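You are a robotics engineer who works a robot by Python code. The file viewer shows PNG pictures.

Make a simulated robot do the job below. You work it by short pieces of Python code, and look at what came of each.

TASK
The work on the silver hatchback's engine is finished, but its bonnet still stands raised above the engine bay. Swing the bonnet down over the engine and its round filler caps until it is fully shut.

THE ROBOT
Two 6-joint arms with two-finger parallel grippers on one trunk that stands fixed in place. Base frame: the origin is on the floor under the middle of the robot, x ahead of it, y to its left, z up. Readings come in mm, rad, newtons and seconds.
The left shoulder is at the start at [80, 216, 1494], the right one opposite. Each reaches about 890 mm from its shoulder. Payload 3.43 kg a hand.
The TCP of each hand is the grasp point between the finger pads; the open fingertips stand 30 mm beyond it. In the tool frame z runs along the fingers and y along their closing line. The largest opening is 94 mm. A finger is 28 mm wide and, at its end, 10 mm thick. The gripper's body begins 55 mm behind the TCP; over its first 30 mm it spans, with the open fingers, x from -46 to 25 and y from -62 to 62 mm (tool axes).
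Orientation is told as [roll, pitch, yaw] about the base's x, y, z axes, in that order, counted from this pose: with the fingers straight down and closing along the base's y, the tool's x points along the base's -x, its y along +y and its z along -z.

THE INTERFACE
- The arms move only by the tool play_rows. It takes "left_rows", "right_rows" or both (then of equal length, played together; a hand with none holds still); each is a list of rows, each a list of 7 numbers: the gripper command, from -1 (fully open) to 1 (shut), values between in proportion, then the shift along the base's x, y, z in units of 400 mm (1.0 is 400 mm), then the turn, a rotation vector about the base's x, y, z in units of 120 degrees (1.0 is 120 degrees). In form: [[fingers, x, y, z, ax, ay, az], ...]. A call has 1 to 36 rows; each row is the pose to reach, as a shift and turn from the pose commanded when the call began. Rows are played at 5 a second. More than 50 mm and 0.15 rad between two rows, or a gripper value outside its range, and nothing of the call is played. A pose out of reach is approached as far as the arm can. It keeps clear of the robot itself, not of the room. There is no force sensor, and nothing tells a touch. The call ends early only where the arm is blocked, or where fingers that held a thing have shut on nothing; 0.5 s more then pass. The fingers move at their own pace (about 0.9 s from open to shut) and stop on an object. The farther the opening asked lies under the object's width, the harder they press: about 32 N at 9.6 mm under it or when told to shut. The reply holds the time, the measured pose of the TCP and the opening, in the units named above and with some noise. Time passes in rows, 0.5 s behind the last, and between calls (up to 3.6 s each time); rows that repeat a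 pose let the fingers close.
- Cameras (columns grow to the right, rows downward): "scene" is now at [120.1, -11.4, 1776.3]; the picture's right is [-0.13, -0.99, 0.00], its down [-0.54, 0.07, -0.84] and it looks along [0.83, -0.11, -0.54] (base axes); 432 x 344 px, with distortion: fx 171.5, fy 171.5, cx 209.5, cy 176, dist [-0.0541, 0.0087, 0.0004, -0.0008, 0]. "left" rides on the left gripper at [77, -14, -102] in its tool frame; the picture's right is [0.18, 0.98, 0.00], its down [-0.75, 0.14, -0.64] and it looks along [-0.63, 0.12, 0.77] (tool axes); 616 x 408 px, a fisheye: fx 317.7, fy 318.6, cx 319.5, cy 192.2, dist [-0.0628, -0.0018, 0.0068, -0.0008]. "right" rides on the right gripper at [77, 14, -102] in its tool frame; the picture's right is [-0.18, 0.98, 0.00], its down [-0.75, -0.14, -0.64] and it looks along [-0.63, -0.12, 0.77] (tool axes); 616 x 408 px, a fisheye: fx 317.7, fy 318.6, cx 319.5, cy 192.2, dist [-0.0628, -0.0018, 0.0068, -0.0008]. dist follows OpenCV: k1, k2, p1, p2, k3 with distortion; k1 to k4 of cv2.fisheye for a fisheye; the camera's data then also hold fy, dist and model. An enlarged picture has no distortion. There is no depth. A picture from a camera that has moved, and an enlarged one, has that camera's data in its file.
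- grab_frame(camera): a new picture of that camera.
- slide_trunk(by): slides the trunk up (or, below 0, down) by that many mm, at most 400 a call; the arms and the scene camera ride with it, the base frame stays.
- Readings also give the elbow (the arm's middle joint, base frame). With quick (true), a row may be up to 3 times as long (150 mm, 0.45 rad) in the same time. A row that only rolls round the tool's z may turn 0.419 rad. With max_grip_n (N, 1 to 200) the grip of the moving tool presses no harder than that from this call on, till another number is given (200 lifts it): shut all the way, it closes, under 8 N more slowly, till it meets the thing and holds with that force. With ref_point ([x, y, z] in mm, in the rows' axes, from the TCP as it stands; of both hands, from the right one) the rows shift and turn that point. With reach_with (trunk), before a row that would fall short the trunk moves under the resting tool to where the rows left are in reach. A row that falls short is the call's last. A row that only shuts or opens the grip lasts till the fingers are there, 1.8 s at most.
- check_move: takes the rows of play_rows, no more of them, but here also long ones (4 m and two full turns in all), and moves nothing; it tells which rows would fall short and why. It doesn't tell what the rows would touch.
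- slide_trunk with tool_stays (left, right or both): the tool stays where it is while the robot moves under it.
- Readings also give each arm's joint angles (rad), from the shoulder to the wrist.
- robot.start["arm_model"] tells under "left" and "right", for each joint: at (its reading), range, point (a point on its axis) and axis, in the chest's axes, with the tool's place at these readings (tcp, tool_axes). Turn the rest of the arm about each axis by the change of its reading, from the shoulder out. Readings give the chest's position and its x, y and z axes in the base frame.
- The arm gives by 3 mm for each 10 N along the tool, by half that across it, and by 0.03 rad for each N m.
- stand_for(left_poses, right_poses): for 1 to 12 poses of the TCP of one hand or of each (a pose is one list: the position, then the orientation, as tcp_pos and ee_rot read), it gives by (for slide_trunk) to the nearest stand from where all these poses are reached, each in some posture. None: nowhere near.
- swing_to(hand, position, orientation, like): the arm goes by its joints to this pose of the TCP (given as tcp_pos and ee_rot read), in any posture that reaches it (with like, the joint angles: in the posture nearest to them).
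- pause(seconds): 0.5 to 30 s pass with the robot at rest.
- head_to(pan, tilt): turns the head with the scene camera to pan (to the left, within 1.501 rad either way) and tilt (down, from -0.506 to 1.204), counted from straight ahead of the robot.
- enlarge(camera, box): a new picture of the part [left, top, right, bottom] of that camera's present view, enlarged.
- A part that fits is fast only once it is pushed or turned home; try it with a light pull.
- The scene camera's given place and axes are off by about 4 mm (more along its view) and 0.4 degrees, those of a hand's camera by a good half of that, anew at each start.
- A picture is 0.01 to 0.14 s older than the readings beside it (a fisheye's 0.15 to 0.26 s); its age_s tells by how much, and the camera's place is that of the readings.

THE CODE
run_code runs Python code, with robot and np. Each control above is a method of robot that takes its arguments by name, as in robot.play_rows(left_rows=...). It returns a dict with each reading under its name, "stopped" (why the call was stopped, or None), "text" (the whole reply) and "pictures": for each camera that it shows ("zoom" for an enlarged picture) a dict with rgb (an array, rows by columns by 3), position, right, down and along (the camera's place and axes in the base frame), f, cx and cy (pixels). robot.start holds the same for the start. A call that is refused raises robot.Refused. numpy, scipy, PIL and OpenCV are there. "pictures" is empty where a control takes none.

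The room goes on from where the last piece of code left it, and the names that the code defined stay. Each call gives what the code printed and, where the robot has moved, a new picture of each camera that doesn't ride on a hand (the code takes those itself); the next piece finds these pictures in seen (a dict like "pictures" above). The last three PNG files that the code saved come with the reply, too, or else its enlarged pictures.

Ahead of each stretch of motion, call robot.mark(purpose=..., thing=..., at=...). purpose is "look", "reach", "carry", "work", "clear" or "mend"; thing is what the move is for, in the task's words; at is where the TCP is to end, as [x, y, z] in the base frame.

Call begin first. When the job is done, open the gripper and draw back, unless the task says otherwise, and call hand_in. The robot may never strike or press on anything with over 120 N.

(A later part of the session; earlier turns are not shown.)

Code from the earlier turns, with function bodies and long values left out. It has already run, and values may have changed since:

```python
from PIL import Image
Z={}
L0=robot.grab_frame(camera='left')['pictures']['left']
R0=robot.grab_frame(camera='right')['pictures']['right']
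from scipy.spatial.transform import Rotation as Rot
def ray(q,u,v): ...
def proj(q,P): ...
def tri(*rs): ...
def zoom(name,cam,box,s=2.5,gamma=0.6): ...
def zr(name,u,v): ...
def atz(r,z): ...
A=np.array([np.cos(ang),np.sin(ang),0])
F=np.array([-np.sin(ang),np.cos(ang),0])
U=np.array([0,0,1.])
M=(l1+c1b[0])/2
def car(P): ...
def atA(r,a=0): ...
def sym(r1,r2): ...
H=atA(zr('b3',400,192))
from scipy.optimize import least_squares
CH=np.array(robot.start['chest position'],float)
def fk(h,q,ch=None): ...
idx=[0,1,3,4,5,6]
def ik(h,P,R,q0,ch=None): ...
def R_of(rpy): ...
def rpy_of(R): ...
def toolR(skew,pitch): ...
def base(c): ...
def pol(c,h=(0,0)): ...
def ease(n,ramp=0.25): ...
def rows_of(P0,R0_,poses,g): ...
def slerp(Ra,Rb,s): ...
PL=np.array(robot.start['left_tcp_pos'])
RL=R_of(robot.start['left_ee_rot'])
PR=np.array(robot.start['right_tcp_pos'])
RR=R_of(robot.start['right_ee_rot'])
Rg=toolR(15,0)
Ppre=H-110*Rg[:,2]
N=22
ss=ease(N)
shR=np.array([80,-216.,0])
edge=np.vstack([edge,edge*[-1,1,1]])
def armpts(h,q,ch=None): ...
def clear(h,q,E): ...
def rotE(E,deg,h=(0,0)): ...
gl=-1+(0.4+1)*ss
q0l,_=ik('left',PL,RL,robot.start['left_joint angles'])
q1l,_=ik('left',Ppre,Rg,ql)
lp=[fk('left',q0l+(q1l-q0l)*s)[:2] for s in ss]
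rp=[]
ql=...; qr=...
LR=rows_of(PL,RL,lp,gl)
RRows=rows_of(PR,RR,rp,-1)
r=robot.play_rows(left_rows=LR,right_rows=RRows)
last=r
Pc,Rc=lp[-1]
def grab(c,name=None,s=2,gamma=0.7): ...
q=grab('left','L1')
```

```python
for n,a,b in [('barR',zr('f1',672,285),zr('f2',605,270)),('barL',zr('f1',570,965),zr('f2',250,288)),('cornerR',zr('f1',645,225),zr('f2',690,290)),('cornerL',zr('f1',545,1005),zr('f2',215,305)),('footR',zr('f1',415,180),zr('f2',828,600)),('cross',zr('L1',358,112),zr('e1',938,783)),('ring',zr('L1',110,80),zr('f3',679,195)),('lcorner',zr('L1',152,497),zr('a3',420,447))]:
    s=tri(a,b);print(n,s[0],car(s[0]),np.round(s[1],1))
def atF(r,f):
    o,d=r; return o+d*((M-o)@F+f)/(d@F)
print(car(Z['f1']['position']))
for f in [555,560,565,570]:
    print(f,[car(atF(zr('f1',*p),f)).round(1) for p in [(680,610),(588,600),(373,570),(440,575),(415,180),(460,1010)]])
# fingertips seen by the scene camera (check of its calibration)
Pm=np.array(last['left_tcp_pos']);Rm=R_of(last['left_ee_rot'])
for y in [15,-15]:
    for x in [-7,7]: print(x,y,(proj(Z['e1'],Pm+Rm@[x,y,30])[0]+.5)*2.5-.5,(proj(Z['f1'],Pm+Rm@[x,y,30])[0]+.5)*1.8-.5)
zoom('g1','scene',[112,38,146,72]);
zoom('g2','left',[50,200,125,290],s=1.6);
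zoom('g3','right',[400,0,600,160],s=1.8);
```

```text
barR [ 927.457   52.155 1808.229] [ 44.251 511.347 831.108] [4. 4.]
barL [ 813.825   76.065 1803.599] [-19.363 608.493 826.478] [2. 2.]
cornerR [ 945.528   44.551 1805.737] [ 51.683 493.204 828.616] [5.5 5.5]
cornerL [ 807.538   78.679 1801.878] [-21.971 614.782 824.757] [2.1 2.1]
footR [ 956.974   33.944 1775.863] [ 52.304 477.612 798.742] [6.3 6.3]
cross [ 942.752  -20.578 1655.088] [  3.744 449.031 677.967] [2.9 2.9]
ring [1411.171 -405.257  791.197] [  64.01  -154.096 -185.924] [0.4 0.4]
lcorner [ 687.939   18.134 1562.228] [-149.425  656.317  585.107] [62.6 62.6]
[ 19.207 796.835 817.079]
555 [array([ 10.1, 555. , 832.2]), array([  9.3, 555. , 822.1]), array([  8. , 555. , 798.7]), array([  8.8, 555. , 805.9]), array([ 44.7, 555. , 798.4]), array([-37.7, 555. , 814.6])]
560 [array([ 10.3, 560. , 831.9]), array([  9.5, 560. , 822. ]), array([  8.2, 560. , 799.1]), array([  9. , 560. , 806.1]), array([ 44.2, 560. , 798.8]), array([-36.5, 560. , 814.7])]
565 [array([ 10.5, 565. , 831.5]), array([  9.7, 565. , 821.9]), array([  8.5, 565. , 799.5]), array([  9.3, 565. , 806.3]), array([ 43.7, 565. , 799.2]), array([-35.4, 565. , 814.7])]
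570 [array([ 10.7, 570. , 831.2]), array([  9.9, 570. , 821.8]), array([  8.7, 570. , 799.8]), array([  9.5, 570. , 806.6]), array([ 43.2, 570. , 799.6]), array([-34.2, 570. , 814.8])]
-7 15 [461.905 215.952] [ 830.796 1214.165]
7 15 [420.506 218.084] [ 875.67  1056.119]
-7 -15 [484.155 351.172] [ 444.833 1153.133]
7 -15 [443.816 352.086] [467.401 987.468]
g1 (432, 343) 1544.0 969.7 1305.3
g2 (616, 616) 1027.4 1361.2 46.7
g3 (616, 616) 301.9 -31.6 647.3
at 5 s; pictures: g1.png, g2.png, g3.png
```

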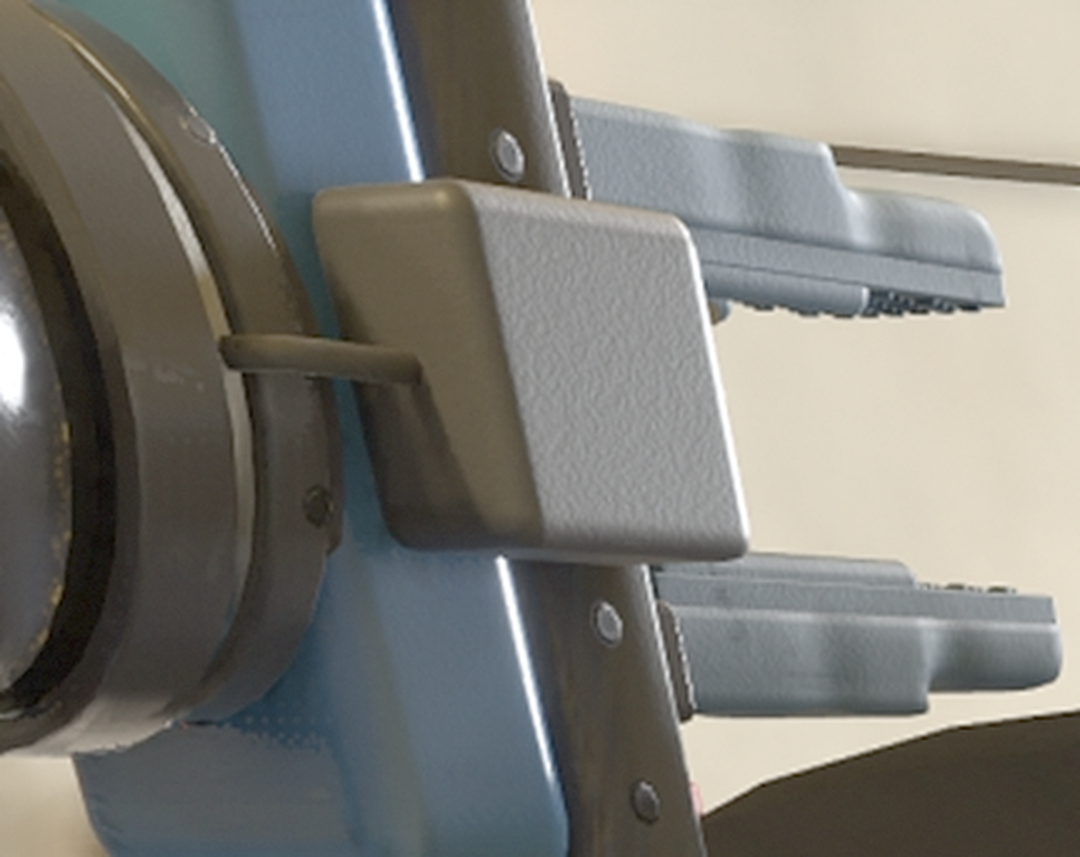

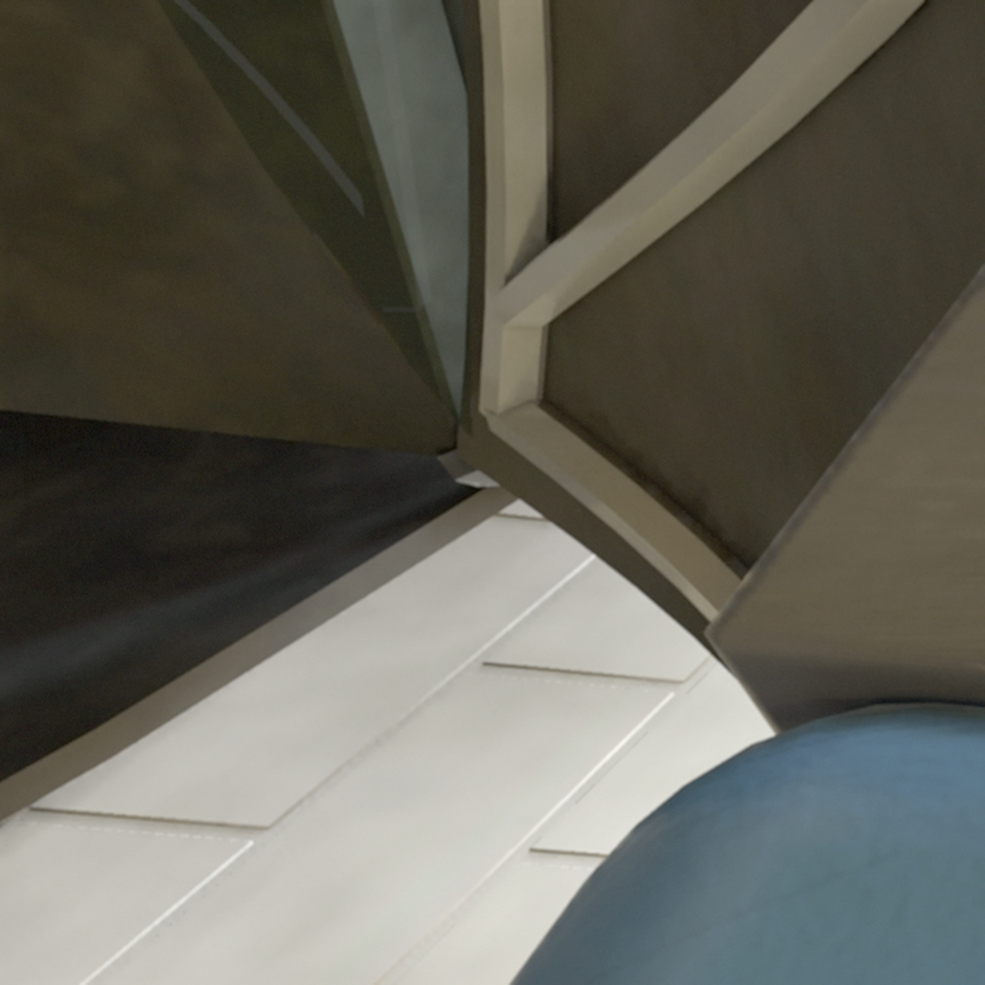

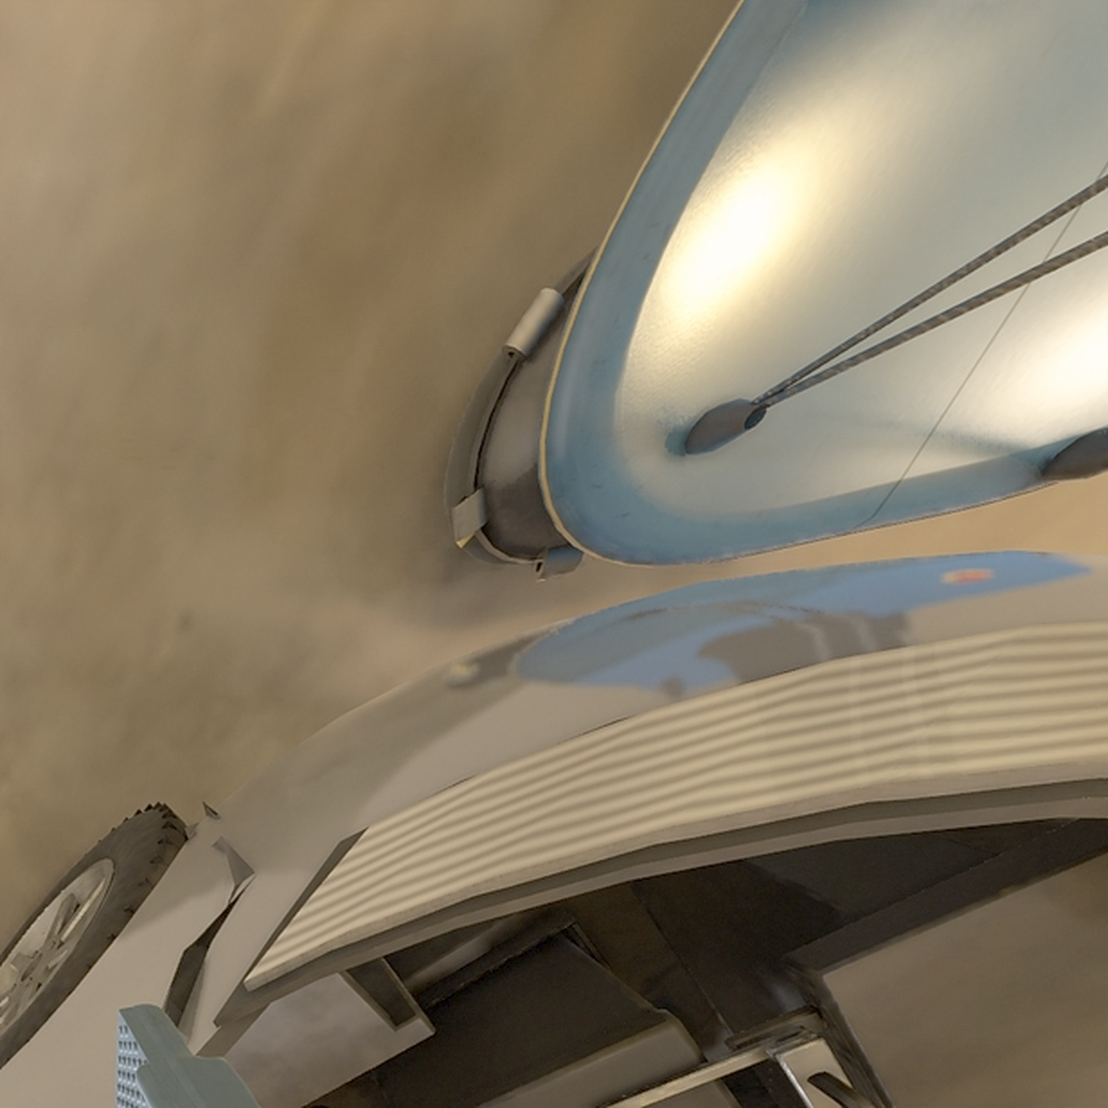

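```python
L0['s']=2;R0['s']=2;Z['L0']=L0;Z['R0']=R0
camof=lambda n: 'left' if n in LEFTS else 'right' if n in RIGHTS else 'scene'
LEFTS={'L0','L1','c2','d3','f1','g2'};RIGHTS={'R0','R1','a2','g3'}
# name: list of (picture,u,v,side,sigma mm)
OBS={'pillar':[('a1',650,659,1,1),('a2',254,100,1,1.5),('g2',438,456,1,1),('a3',420,447,-1,2)],
'corner':[('a1',652,640,1,1),('a2',250,113,1,1.5),('g2',458,448,1,1.5)],
'ribin':[('a1',484,446,1,3),('a2',220,236,1,3),('g2',541,401,1,3),('a3',436,369,-1,3)],
'ribout':[('a1',487,514,1,2),('a2',256,189,1,2),('g2',481,411,1,2)],
'cross':[('L1',358,112,1,3),('e1',938,783,1,3),('e1',938,783,-1,4)],
'hex':[('b1',538,461,1,.7),('b2',343,474,-1,1)],
'hcorner':[('f1',545,1005,1,1),('f2',690,290,1,1),('f1',645,225,-1,1),('f2',215,305,-1,1)],
'hfoot':[('f2',828,600,1,1),('f1',415,180,-1,1),('f2',318,600,-1,1)],
'ring':[('L1',110,80,1,4),('f3',679,195,1,3)],
'tp':[('c1',728,342,1,1.5),('R0',649,69,1,1.5),('L0',192,50,1,2),('R1',1158,456,1,2)],
'tm':[('f3',800,665,1,2),('R1',1113,375,1,2)],
'blue':[('f3',236,320,1,3),('R0',1120,418,1,3)],
'coil':[('c1',647,177,1,2),('R0',775,305,1,2),('L0',219,257,1,2)]}
cams=['scene','left','right']
def cray(n,u,v,cal):
    q=Z[n];o,d=zr(n,u,v);C=np.stack([q['right'],q['down'],q['along']],1);k=cal[cams.index(camof(n))]
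    return o+C@k[:3], C@Rot.from_rotvec(k[3:]).as_matrix()@C.T@d
names=list(OBS)
def res(x):
    cal=x[:18].reshape(3,6)*[1,1,1,1e-3,1e-3,1e-3]; an,off=np.radians(x[18]),x[19]; a=np.array([np.cos(an),np.sin(an),0]);out=[]
    out+=list((cal/np.array([[3,3,5,.006,.006,.006],[2,2,3,.0035,.0035,.0035],[2,2,3,.0035,.0035,.0035]])).ravel())
    for i,n in enumerate(names):
        P=x[20+3*i:23+3*i]
        for pic,u,v,sd,sg in OBS[n]:
            Q=P if sd>0 else P-2*(P@a-off)*a
            o,d=cray(pic,u,v,cal);out+=list(np.cross(Q-o,d)/sg)
    for (u,v),y in [((1003,305),15.5),((1052,597),-15.5)]:
        o,d=cray('g1',u,v,cal);Q=Pm+Rm@[-7,y,30];e=(Q-o)-d*((Q-o)@d);out+=list(e/[4,4,.7])
    return np.array(out)
x0=[0]*18+[44.9,649.4]
for n in names:
    rs=[]
    for pic,u,v,sd,sg in OBS[n]:
        o,d=zr(pic,u,v)
        rs.append((o,d) if sd>0 else (o-2*((o-M)@A)*A,d-2*(d@A)*A))
    x0+=list(tri(*rs)[0])
sol=least_squares(res,np.array(x0,float));x=sol.x
CAL=x[:18].reshape(3,6)*[1,1,1,1e-3,1e-3,1e-3]
print(sol.cost,x[:18].reshape(3,6),x[18:20])
PT={n:x[20+3*i:23+3*i] for i,n in enumerate(names)}
ang=np.radians(x[18]);A=np.array([np.cos(ang),np.sin(ang),0]); F=np.array([-np.sin(ang),np.cos(ang),0])
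M=PT['pillar']-(PT['pillar']@A-x[19])*A;print('M',M)
for n in names: print(n,PT[n],car(PT[n]),pol(car(PT[n])))
cr=lambda n,u,v: cray(n,u,v,CAL)
f=car(PT['hcorner'])[1]
print([car(atF(cr('f1',*p),f)).round(1) for p in [(680,610),(588,600),(373,570),(440,575),(415,180),(460,1010)]])
```

```text
13.032192408763423 [[-1.756  3.595  4.253  1.571  2.642  0.33 ]
 [ 1.37   2.173  1.235 -2.573  0.141 -2.519]
 [ 1.944 -1.004  0.157  2.364  3.257 -3.321]] [ 44.751 653.492]
M [1261.892 -344.696  971.914]
pillar [ 733.463 -868.547  971.914] [-744.082   -0.       0.   ] (0.0, 180.0)
corner [ 738.974 -871.287  977.956] [-742.097   -5.826    6.042] (8.4, 133.96)
ribin [ 764.346 -768.696 1080.21 ] [-651.852   49.17   108.297] (118.9, 65.58)
ribout [ 755.817 -775.962 1050.305] [-663.024   50.014   78.392] (93.0, 57.46)
cross [ 941.321  -22.536 1653.875] [ -0.853 454.48  681.961] (819.5, 56.32)
hex [ 512.236 -422.924 1572.807] [-587.462  472.22   600.893] (764.2, 51.84)
hcorner [ 831.379   35.916 1802.008] [-37.78  573.393 830.094] (1008.9, 55.36)
hfoot [ 837.672   26.93  1777.171] [-39.638 562.581 805.258] (982.3, 55.06)
ring [1400.781 -404.573  798.391] [  56.481 -140.304 -173.523] (223.1, -128.96)
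tp [ 701.081 -208.649  768.716] [-302.494  491.442 -203.198] (531.8, -22.46)
tm [ 573.197 -336.65   765.974] [-483.43   490.572 -205.94 ] (532.0, -22.77)
blue [1175.615  368.8    787.536] [ 441.046  567.449 -184.377] (596.7, -18.0)
coil [ 890.973 -141.348  835.716] [-120.256  405.549 -136.198] (427.8, -18.56)
[array([  5.2, 573.4, 838.3]), array([  4.4, 573.4, 828.7]), array([  3.2, 573.4, 806.6]), array([  4. , 573.4, 813.4]), array([ 38. , 573.4, 806.2]), array([-40.1, 573.4, 821.8])]
at 5 s; pictures: none, as the robot has not moved
```

```python
Hc=np.array([0,574.5,833.0]);H=base(Hc)
SK=18
Rg=toolR(SK,-4);Pg=H-12*Rg[:,2]
B=[Pc,Pc+(Pg-Pc)*.25+[0,0,-4],Pg-55*Rg[:,2],Pg]
bez=lambda B,s:(1-s)**3*B[0]+3*s*(1-s)**2*B[1]+3*s*s*(1-s)*B[2]+s**3*B[3]
ss=[.12,.33,.55,.72,.85,.94,.985,1]
lp=[(bez(B,s),slerp(Rc,Rg,min(1,s/.7))) for s in ss]
for P,R in lp: print((R.T@(H-P)).round(1))
LR=rows_of(Pc,Rc,lp,1-2*18/94)
t=robot.check_move(left_rows=LR)['text'];print(t)
if 'every row' in t:
    robot.mark(purpose='reach',thing="the bonnet's handle",at=[float(x) for x in Pg])
    last=robot.play_rows(left_rows=LR);print(last['text'],Pg);Pc,Rc=lp[-1]
    grab('left','L2');zoom('i1','scene',[135,40,190,85]);LEFTS.add('L2')
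```

```text
[  0.9  -3.  104.1]
[-0.1 -2.1 88.1]
[-0.6 -1.5 69. ]
[-0.6 -1.  51. ]
[-0.2 -0.3 34.6]
[-0.  -0.  21.5]
[-0.  -0.  14.5]
[ 0. -0. 12.]
every row is in reach
time_s: 6.8
left_tcp_pos: [845.1, 68.7, 1805.2]
left_ee_rot: [1.639, -0.023, -2.046]
left_width: 17.9
left_joint angles: [-0.093, 1.677, 0.0, 0.782, 0.501, -0.88, -1.857]
left_elbow: [431.7, 181.9, 1569.1]
right_tcp_pos: [236.7, -697.4, 1113.4]
right_ee_rot: [-0.232, -0.08, 0.008]
right_width: 94.1
right_joint angles: [1.257, 0.386, 0.0, 1.759, 0.005, -1.901, -1.255]
right_elbow: [131.1, -377.6, 1172.6]
left joints allow a turn about the tool's z of: [1.047, -4.887]
trunk travel left (down, up): [-825.0, 15.0]
chest position: [0.2, -1.1, 1493.9]
chest axes: [[1.0, 0.0, -0.0002], [0.0, 1.0, 0.0001], [0.0002, -0.0001, 1.0]]
head pan, tilt: [-0.127, 0.572] [ 846.782   68.775 1804.118]
i1 (432, 343) 1190.5 553.6 985.1
at 7 s; pictures: scene, L2.png, i1.png
```

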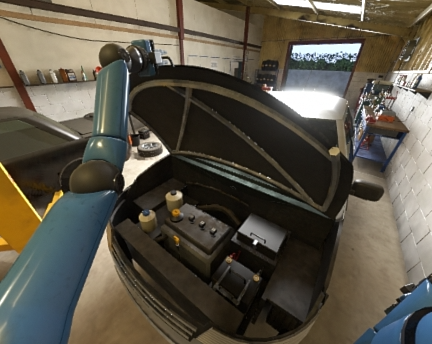

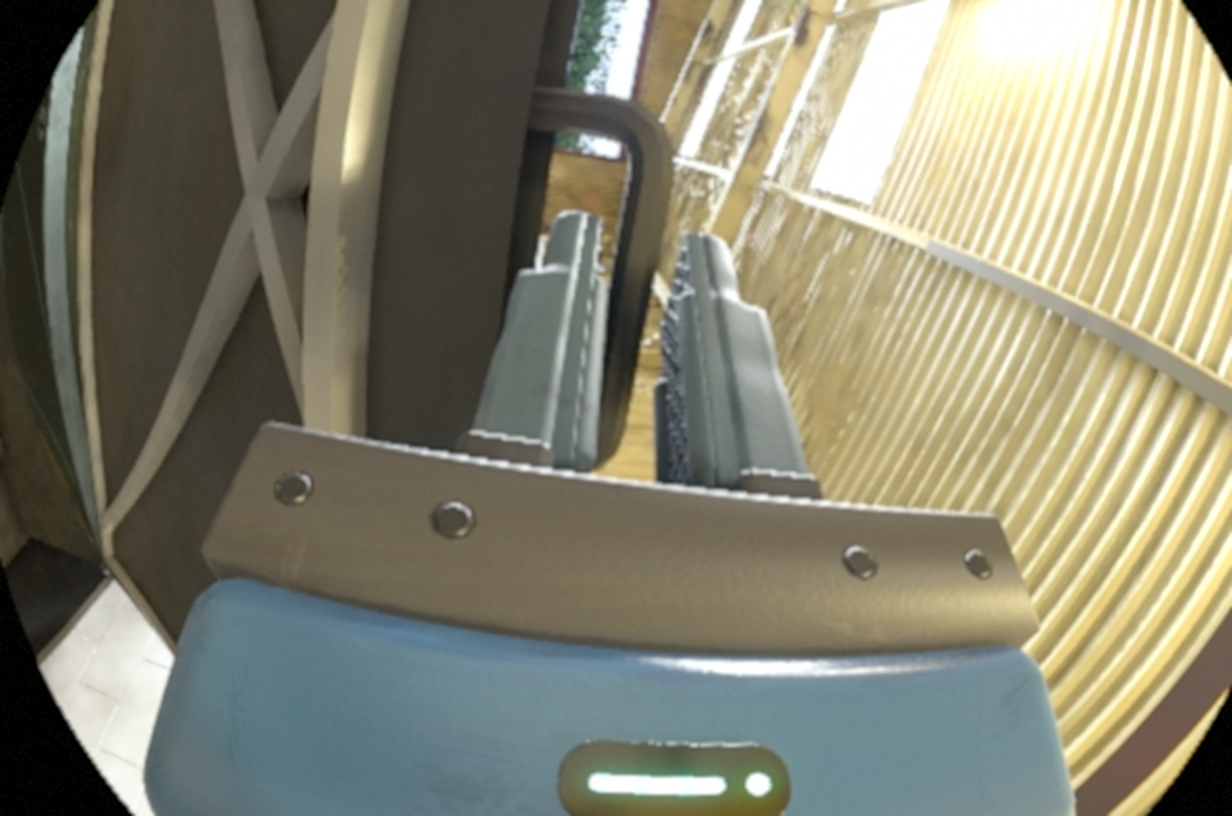

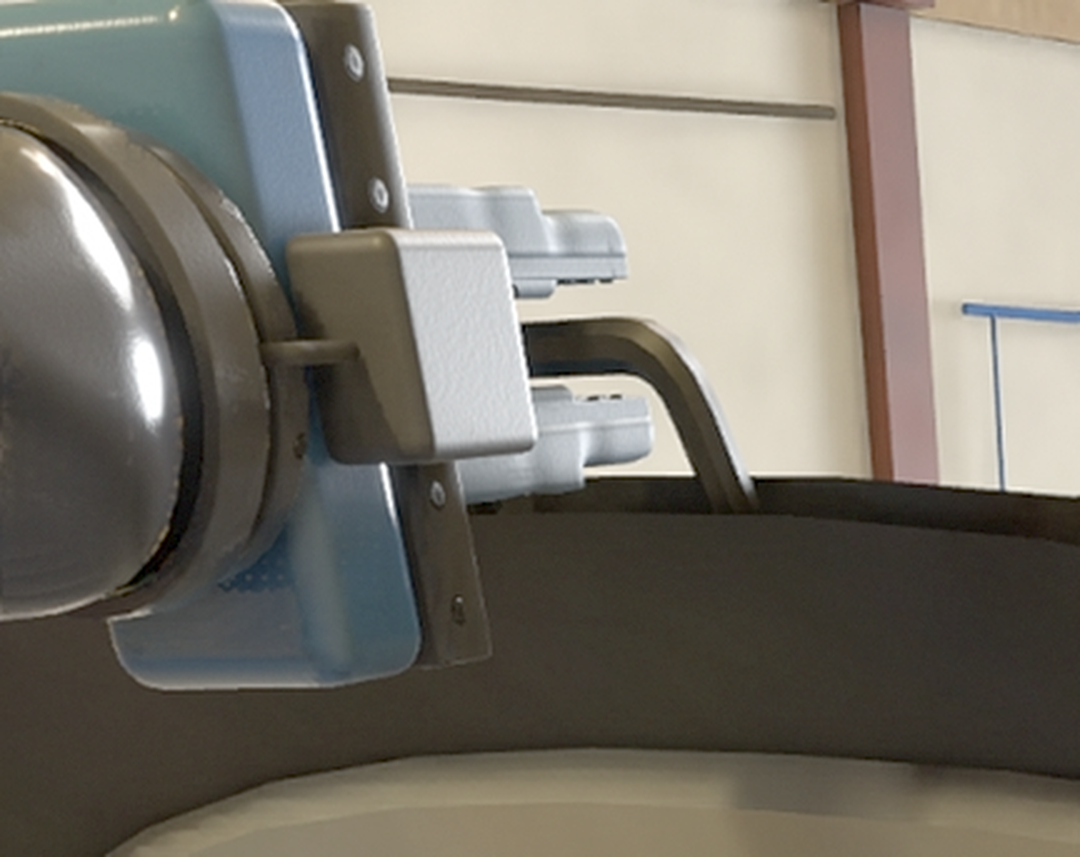

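```python
Pm=np.array(last['left_tcp_pos']);Rm=R_of(last['left_ee_rot'])
s=tri(cr('L2',642,130),cr('f2',215,305),cr('f1',645,225));print(car(s[0]),s[1])
def bar_in_tool(n,pts,y=0):
    out=[]
    for u,v in pts:
        o,d=cr(n,u,v);o=Rm.T@(o-Pm);d=Rm.T@d;out.append(o+d*(y-o[1])/d[1])
    return np.array(out)
print(Rm.T@(H-Pm), Rm.T@(s[0]-Pm))
def arc(d,h=(0,0),pitch=None,dep=12):
    c=rotE(Hc,d,h)[0]; pt=pitch if pitch is not None else np.interp(d,[0,20,45,64,70],[-4,14,24,40,45])
    R=toolR(SK,pt); return base(c)-dep*R[:,2],R
q=np.array(last['left_joint angles'])
for d in range(0,71,4):
    P,R=arc(d);q,e=ik('left',P,R,q);pts=armpts('left',q)
    print(d,P.round(),q[idx],round(e,1),'elbow',car(pts[11]).round(),'min r',min(pol(car(p))[0] for p in pts[:24]))
```

```text
[ 37.539 572.647 829.278] [1.2802752701656028, 1.4916317980212332, 1.312820568287169]
[ 0.846 -1.182 13.385] [36.046 -5.    26.531]
0 [ 847.   69. 1804.] [-0.089  1.677  0.774  0.51  -0.876 -1.866] 0.0 elbow [-216.  957.  597.] min r 1120.5
4 [ 807.  109. 1763.] [-0.021  1.478  1.179  0.506 -1.133 -1.796] 0.0 elbow [-192.  967.  526.] min r 1100.9
8 [ 769.  147. 1717.] [ 0.052  1.332  1.448  0.546 -1.312 -1.773] 0.0 elbow [-177.  989.  473.] min r 1095.9
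12 [ 734.  183. 1669.] [ 0.129  1.2    1.655  0.603 -1.447 -1.77 ] 0.0 elbow [-166. 1016.  426.] min r 1101.6
16 [ 701.  216. 1616.] [ 0.208  1.071  1.819  0.667 -1.547 -1.784] 0.0 elbow [-163. 1047.  381.] min r 1114.3
20 [ 671.  246. 1561.] [ 0.286  0.939  1.948  0.729 -1.615 -1.821] 0.0 elbow [-169. 1080.  338.] min r 1131.7
24 [ 643.  274. 1502.] [ 0.366  0.783  2.05   0.795 -1.616 -1.883] 0.0 elbow [-188. 1116.  292.] min r 1153.0
28 [ 619.  298. 1441.] [ 0.441  0.624  2.11   0.854 -1.594 -1.982] 0.0 elbow [-218. 1149.  250.] min r 1175.5
32 [ 598.  320. 1378.] [ 0.51   0.469  2.128  0.902 -1.555 -2.116] 0.0 elbow [-256. 1176.  216.] min r 1195.8
36 [ 580.  338. 1312.] [ 0.569  0.329  2.103  0.941 -1.504 -2.277] 0.0 elbow [-297. 1197.  191.] min r 1209.8
40 [ 565.  353. 1245.] [ 0.618  0.214  2.035  0.972 -1.445 -2.455] 0.0 elbow [-334. 1211.  176.] min r 1216.4
44 [ 554.  365. 1177.] [ 0.654  0.129  1.926  0.999 -1.378 -2.64 ] 0.0 elbow [-363. 1219.  168.] min r 1214.4
48 [ 546.  373. 1107.] [ 0.673  0.082  1.789  0.998 -1.312 -2.814] 0.0 elbow [-379. 1222.  164.] min r 1208.8
52 [ 541.  377. 1038.] [ 0.675  0.066  1.62   0.99  -1.227 -2.979] 0.0 elbow [-385. 1223.  163.] min r 1200.2
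56 [540. 378. 968.] [ 0.63   0.068  1.485  0.91  -1.117 -3.002] 22.6 elbow [-385. 1220.  163.] min r 1178.5
60 [543. 376. 898.] [ 0.562  0.09   1.319  0.827 -0.969 -3.002] 45.0 elbow [-378. 1214.  165.] min r 1150.0
64 [549. 369. 828.] [ 0.483  0.142  1.101  0.758 -0.788 -3.002] 64.3 elbow [-361. 1203.  169.] min r 1118.9
68 [558. 360. 759.] [ 0.397  0.225  0.834  0.708 -0.587 -3.002] 84.2 elbow [-337. 1185.  177.] min r 1088.6
at 7 s; pictures: none, as the robot has not moved
```

```python
for dz in [0,-100,-200,-260,-320]:
    print('trunk',dz)
    for sk in [18,30,40,50]:
        o=[]
        for pt in [0,10,20,30,45,60]:
            R=toolR(sk,pt);P=base(rotE(Hc,66)[0])-12*R[:,2]
            q,e=ik('left',P,R,[.65,.1,0,1.6,1,-1.2,-2.8],CH+[0,0,dz])
            o.append(f'{pt}:{q[6]:.2f}/{q[3]:.1f}/{e:.0f}')
        print('  ',sk,o)
```

```text
trunk 0
   18 ['0:-3.00/1.1/198', '10:-3.00/1.1/170', '20:-3.00/1.1/140', '30:-3.00/1.0/110', '45:-3.00/0.9/63', '60:-3.00/0.8/16']
   30 ['0:-3.00/1.2/184', '10:-3.00/1.1/157', '20:-3.00/1.1/128', '30:-3.00/1.1/98', '45:-3.00/1.0/52', '60:-3.00/0.8/6']
   40 ['0:-3.00/1.2/174', '10:-3.00/1.1/148', '20:-3.00/1.1/120', '30:-3.00/1.0/90', '45:-3.00/0.9/45', '60:-2.97/0.8/0']
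   50 ['0:-3.00/1.2/166', '10:-3.00/1.1/140', '20:-3.00/1.1/113', '30:-1.79/0.2/20', '45:-2.13/0.2/0', '60:-3.00/0.6/2']
trunk -100
   18 ['0:-3.00/1.3/142', '10:-3.00/1.3/116', '20:-3.00/1.3/89', '30:-3.00/1.3/62', '45:-3.00/1.3/20', '60:-2.88/1.3/0']
   30 ['0:-3.00/1.3/129', '10:-3.00/1.3/104', '20:-3.00/1.3/78', '30:-3.00/1.3/51', '45:-3.00/1.3/11', '60:-2.76/1.4/0']
   40 ['0:-3.00/1.4/120', '10:-3.00/1.4/96', '20:-3.00/1.3/70', '30:-3.00/1.3/43', '45:-3.00/1.3/3', '60:-2.56/1.4/0']
   50 ['0:-3.00/1.4/112', '10:-3.00/1.4/88', '20:-3.00/1.3/62', '30:-3.00/1.3/36', '45:-2.83/1.2/0', '60:-2.08/1.3/0']
trunk -200
   18 ['0:-3.00/1.4/86', '10:-3.00/1.5/62', '20:-3.00/1.5/38', '30:-3.00/1.5/14', '45:-2.89/1.6/0', '60:-2.74/1.6/0']
   30 ['0:-3.00/1.5/76', '10:-3.00/1.5/53', '20:-3.00/1.6/30', '30:-3.00/1.6/7', '45:-2.81/1.7/0', '60:-2.65/1.7/0']
   40 ['0:-3.00/1.6/69', '10:-3.00/1.6/46', '20:-3.00/1.6/23', '30:-3.00/1.6/0', '45:-2.69/1.7/0', '60:-2.51/1.7/0']
   50 ['0:-3.00/1.6/62', '10:-3.00/1.6/39', '20:-3.00/1.6/16', '30:-2.86/1.6/0', '45:-2.41/1.7/0', '60:-2.27/1.7/0']
trunk -260
   18 ['0:-3.00/1.5/52', '10:-3.00/1.6/29', '20:-3.00/1.6/7', '30:-2.92/1.7/0', '45:-2.77/1.8/0', '60:-2.67/1.8/0']
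   30 ['0:-3.00/1.6/44', '10:-3.00/1.6/22', '20:-3.00/1.7/0', '30:-2.86/1.7/0', '45:-2.69/1.8/0', '60:-2.60/1.9/0']
   40 ['0:-3.00/1.7/38', '10:-3.00/1.7/16', '20:-2.95/1.7/0', '30:-2.77/1.8/0', '45:-2.58/1.9/0', '60:-2.50/1.9/0']
   50 ['0:-3.00/1.7/32', '10:-3.00/1.7/10', '20:-2.81/1.7/0', '30:-2.55/1.8/0', '45:-2.36/1.9/0', '60:-2.32/1.9/0']
trunk -320
   18 ['0:-3.00/1.6/19', '10:-2.98/1.6/0', '20:-2.86/1.7/0', '30:-2.76/1.8/0', '45:-2.66/1.9/0', '60:-2.61/1.9/0']
   30 ['0:-3.00/1.7/12', '10:-2.94/1.8/0', '20:-2.80/1.8/0', '30:-2.70/1.9/0', '45:-2.59/2.0/0', '60:-2.56/2.0/0']
   40 ['0:-3.00/1.8/7', '10:-2.87/1.8/0', '20:-2.71/1.9/0', '30:-2.59/2.0/0', '45:-2.50/2.0/0', '60:-2.48/2.0/0']
   50 ['0:-3.00/1.8/2', '10:-2.71/1.9/0', '20:-2.50/1.9/0', '30:-2.39/2.0/0', '45:-2.33/2.0/0', '60:-2.35/2.0/0']
at 7 s; pictures: none, as the robot has not moved
```

```python
pz=lambda n,P:((proj(Z[n],P)+.5)*Z[n]['s']-.5).round()
print('elbow',pz('g3',last['right_elbow']),'origin',pz('g3',[[0,0,0],[0,0,300],[0,0,600],[0,0,900]]))
for n,a,b in [('flap',cr('f3',1194,770),cr('g3',255,877)),('lampend',cr('f3',1155,838),cr('g3',246,988))]:
    s=tri(a,b);print(n,car(s[0]),s[1])
for uv in [(520,520),(490,670),(465,780)]:
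    print([car(atz(cr('d2',*uv),z)).round() for z in [900,800,750]])
for uv in [(1140,920),(1100,990)]:
    print([car(atz(cr('f3',*uv),z)).round() for z in [850,800,750]])
print('tyre',car(atz(cr('R1',680,180),0)),car(atz(cr('R1',740,155),310)))
qr=np.array(last['right_joint angles']);print(np.array([car(p) for p in armpts('right',qr)])[::4].round())
p,r,_=fk('right',qr);print([car(p+r@v).round() for v in [[-14,57,30],[-46,62,-55],[-46,62,-85]]])
for d in [36,40,44]:
  for dz in [0,-150,-300]:
    P,R=arc(d,pitch=16);q,e=ik('left',P,R,[.6,.3,0,2,1,-1.5,-2.3],CH+[0,0,dz]);print(d,dz,q[idx],round(e,1),car(fk('left',q,CH+[0,0,dz])[2][3]).round())
zoom('j1','right',[400,0,615,120],s=1.8);
```

```text
elbow [[-2043.  1404.]] origin [[  855.   147.]
 [ 1334.  -135.]
 [ 3557. -1445.]
 [-4068.  3048.]]
flap [-837.141  484.98   -77.131] [58.40253763063751, 58.41005989739512]
lampend [-801.165  475.932 -134.63 ] [3.3544774199735614, 3.3540574062891966]
[array([-811.,  113.,  -72.]), array([-838.,    7., -172.]), array([-852.,  -46., -222.])]
[array([-804.,  300.,  -72.]), array([-830.,  215., -172.]), array([-844.,  172., -222.])]
[array([-798.,  411.,  -72.]), array([-824.,  339., -172.]), array([-837.,  303., -222.])]
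[array([-796.,  551., -122.]), array([-808.,  524., -172.]), array([-820.,  497., -222.])]
[array([-779.,  617., -122.]), array([-790.,  594., -172.]), array([-801.,  571., -222.])]
tyre [-784.068  -74.098 -971.914] [-799.046  188.362 -661.914]
[[-749.  923.  522.]
 [-777.  868.  405.]
 [-805.  812.  288.]
 [-826.  771.  200.]
 [-873.  677.  252.]
 [-920.  584.  303.]
 [-955.  515.  342.]
 [-969.  485.  212.]]
[array([-930.,  493.,  102.]), array([-895.,  492.,  186.]), array([-892.,  499.,  215.])]
36 0 [ 0.582  0.298  2.09   1.003 -1.431 -2.3  ] 0.0 [-306. 1201.  187.]
36 -150 [ 0.582  0.645  2.164  0.994 -1.661 -1.947] 0.0 [-203. 1180.  105.]
36 -300 [ 0.581  1.061  2.034  1.035 -1.812 -1.701] 0.0 [-118. 1163.   78.]
40 0 [ 0.636  0.182  2.005  1.073 -1.363 -2.497] 0.0 [-345. 1214.  173.]
40 -150 [ 0.636  0.468  2.169  1.035 -1.589 -2.104] 0.0 [-251. 1201.   66.]
40 -300 [ 0.636  0.869  2.129  1.069 -1.769 -1.789] 0.0 [-148. 1186.   17.]
44 0 [ 0.678  0.103  1.874  1.144 -1.303 -2.707] 0.0 [-372. 1222.  166.]
44 -150 [ 0.678  0.313  2.125  1.074 -1.511 -2.29 ] 0.0 [-299. 1214.   39.]
44 -300 [ 0.678  0.676  2.18   1.089 -1.71  -1.921] 0.0 [-191. 1203.  -37.]
j1 (616, 616) 323.1 -77.0 692.6
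at 7 s; pictures: j1.png
```

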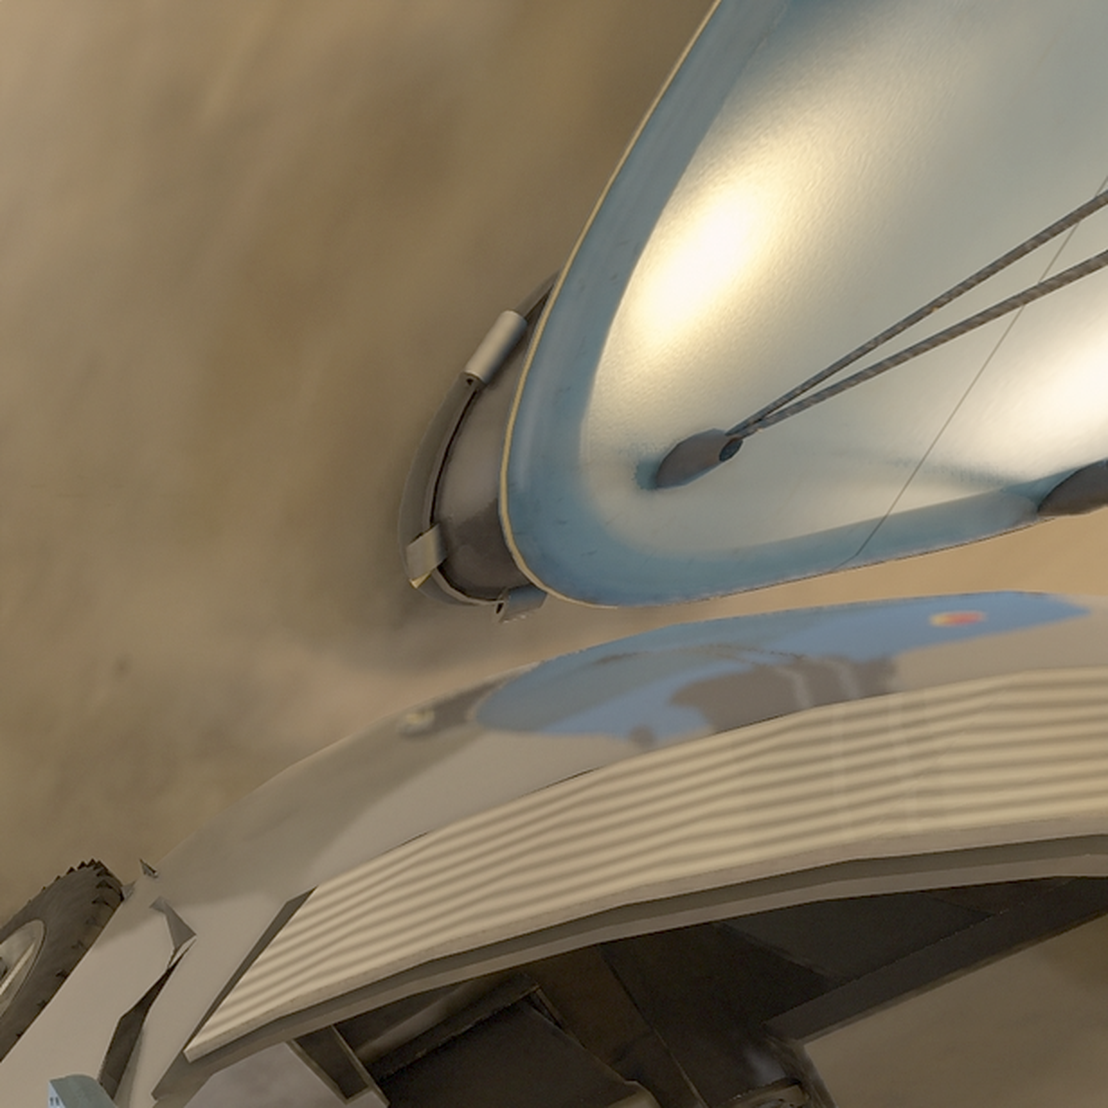

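```python
def arc(d,h=(0,0),pitch=None,dep=12):
    c=rotE(Hc,d,h)[0]; pt=pitch if pitch is not None else np.interp(d,[0,20,40,64,70],[-4,14,20,26,28])
    R=toolR(SK,pt); return base(c)-dep*R[:,2],R
def report():
    global Pm,Rm
    Pm=np.array(last['left_tcp_pos']);Rm=R_of(last['left_ee_rot'])
    e=Pm-Pc
    print('stopped',last['stopped'],'width',last['left_width'],'q',last['left_joint angles'],'chest',last['chest position'])
    print('err a,f,u',np.array([e@A,e@F,e@U]).round(1),'rot err (tool)',Rot.from_matrix(Rc.T@Rm).as_rotvec(),'grip pt',car(Pm+12*Rm[:,2]).round(1))
lp=[(Pc,Rc)]+[arc(9*s) for s in ease(9,.35)]
LR=rows_of(Pc,Rc,lp,1)
robot.mark(purpose='work',thing='the bonnet',at=[float(x) for x in lp[-1][0]])
last=robot.play_rows(left_rows=LR);Pc,Rc=lp[-1];report()
grab('left','L3');LEFTS.add('L3')
def zoom_at(name,P,w=20,cam='scene',s=2.5):
    q=robot.grab_frame(camera=cam)['pictures'][cam];u,v=proj(q,P)[0];hh,ww=q['rgb'].shape[:2]
    zoom(name,cam,[int(max(0,u-w)),int(max(0,v-w*.8)),int(min(ww,u+w)),int(min(hh,v+w*.8))],s=s)
    if cam=='left':LEFTS.add(name)
    if cam=='right':RIGHTS.add(name)
    print(name,'expected',pz(name,P))
hx=rotE(car(PT['hex']),9)[0]
zoom_at('k1',base(hx));zoom_at('k2',base(hx*[-1,1,1]))
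```

```text
stopped None width 9.7 q [0.063, 1.299, 0.0, 1.504, 0.553, -1.337, -1.758] chest [3.0, -3.3, 1494.1]
err a,f,u [-2.1 -5.9  1. ] rot err (tool) [-0.009  0.    -0.01 ] grip pt [ -2.1 691.8 734. ]
k1 (432, 343) 1726.9 -905.1 37.0
k1 expected [[546. 446.]]
k2 (432, 343) 1726.9 1233.0 750.7
k2 expected [[567. 452.]]
at 10 s; pictures: scene, L3.png, k1.png, k2.png
```

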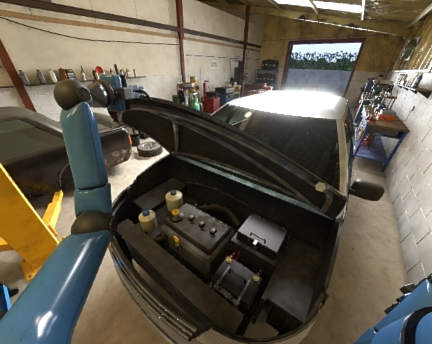

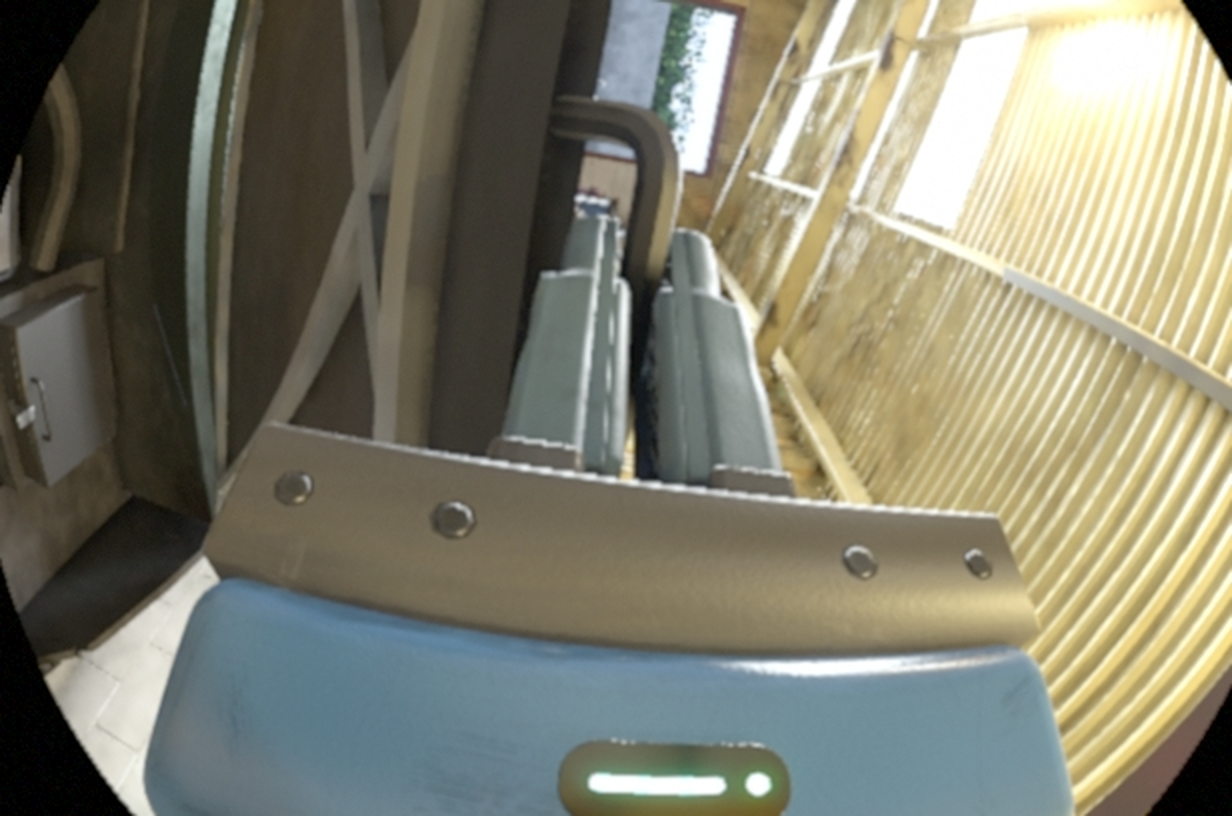

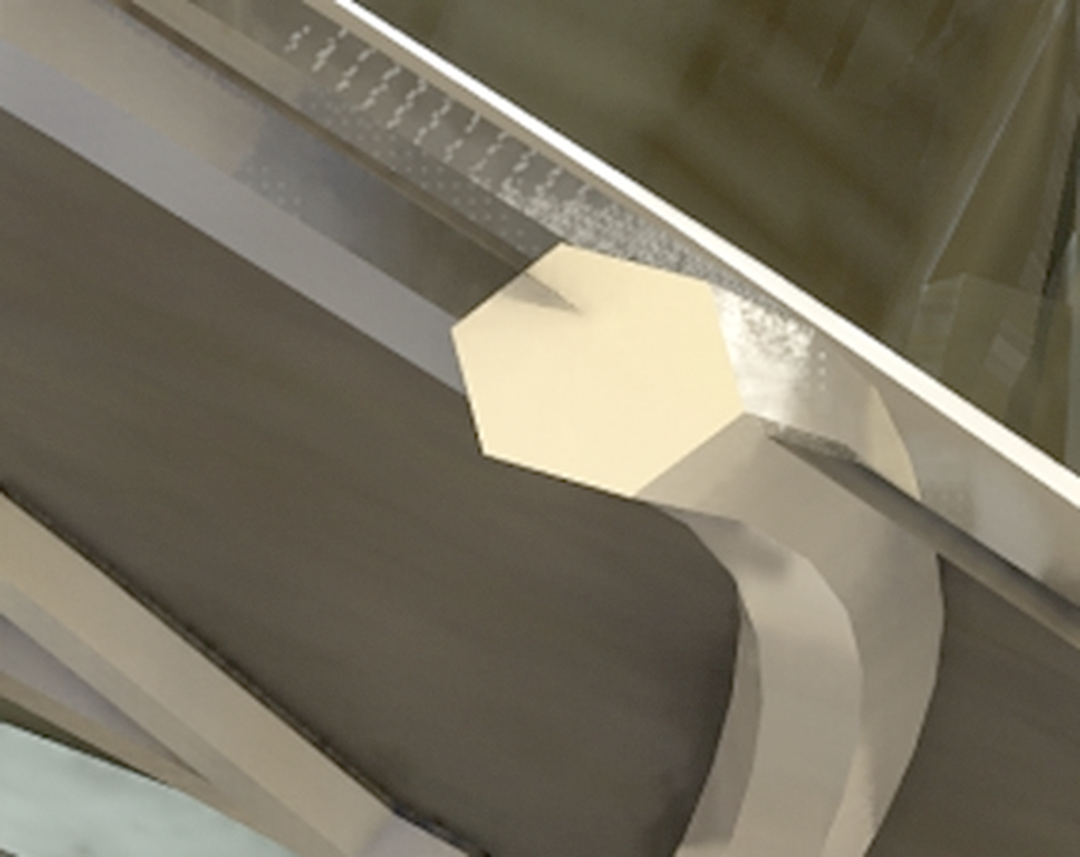

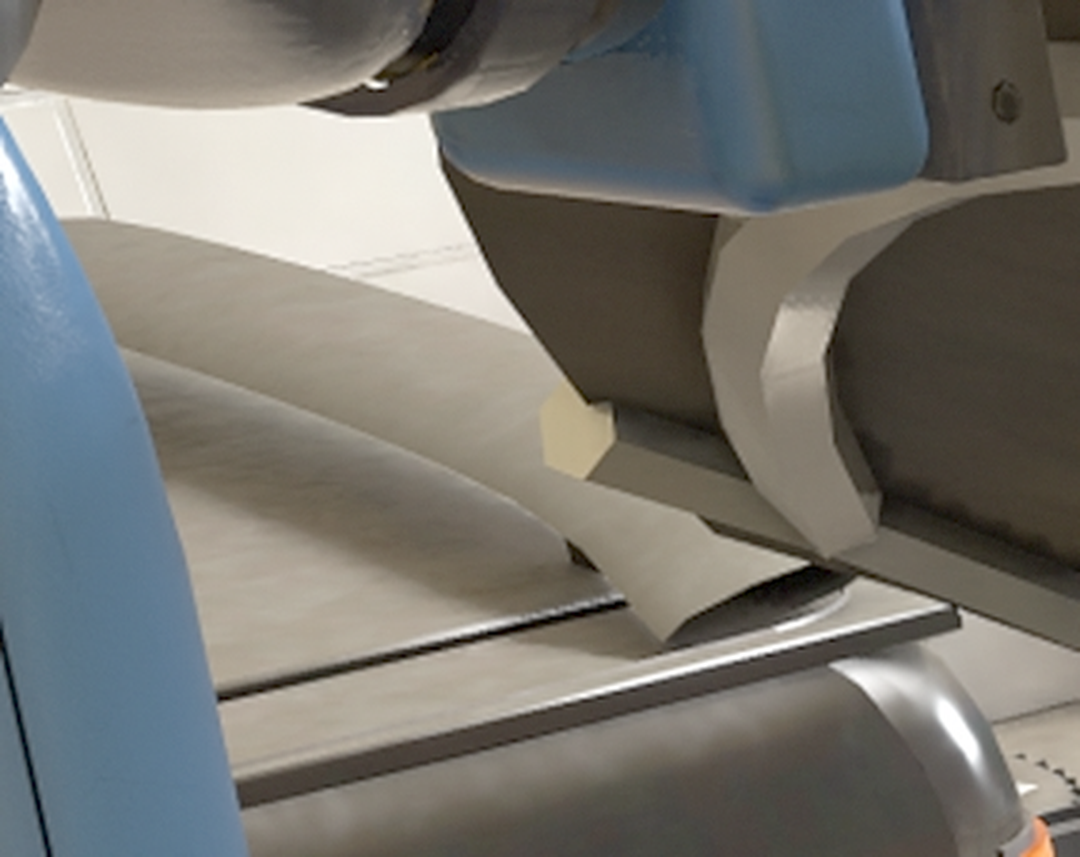

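```python
zoom('k3','scene',[290,175,360,235]);
zoom('k4','left',[255,30,385,160],s=1.6);LEFTS.add('k4')
s=sym(cr('k1',597,370),cr('k2',577,432));print(car(s[0]),s[1],pol(car(s[0])))
print(car(atA(cr('k1',597,370),-587.46)),car(atA(cr('k2',577,432),587.46)))
print(car(atA(cr('b1',538,461),-587.46)),car(atA(cr('b2',343,474),587.46)))
print(Z['k1']['position'],Z['k1']['along'])
```

```text
k3 (432, 343) 936.7 -437.8 5.9
k4 (616, 616) 1283.8 305.5 746.0
[-588.042  552.503  520.635] [1.2077683668917185, 1.1725761923593179] (759.2, 43.3)
[-587.46   561.883  527.35 ] [587.46  553.423 519.818]
[-587.46   472.25   601.135] [587.46  472.368 600.473]
[ 122.6  -14.6 1776.1] [ 0.833 -0.106 -0.544]
at 10 s; pictures: k3.png, k4.png
```

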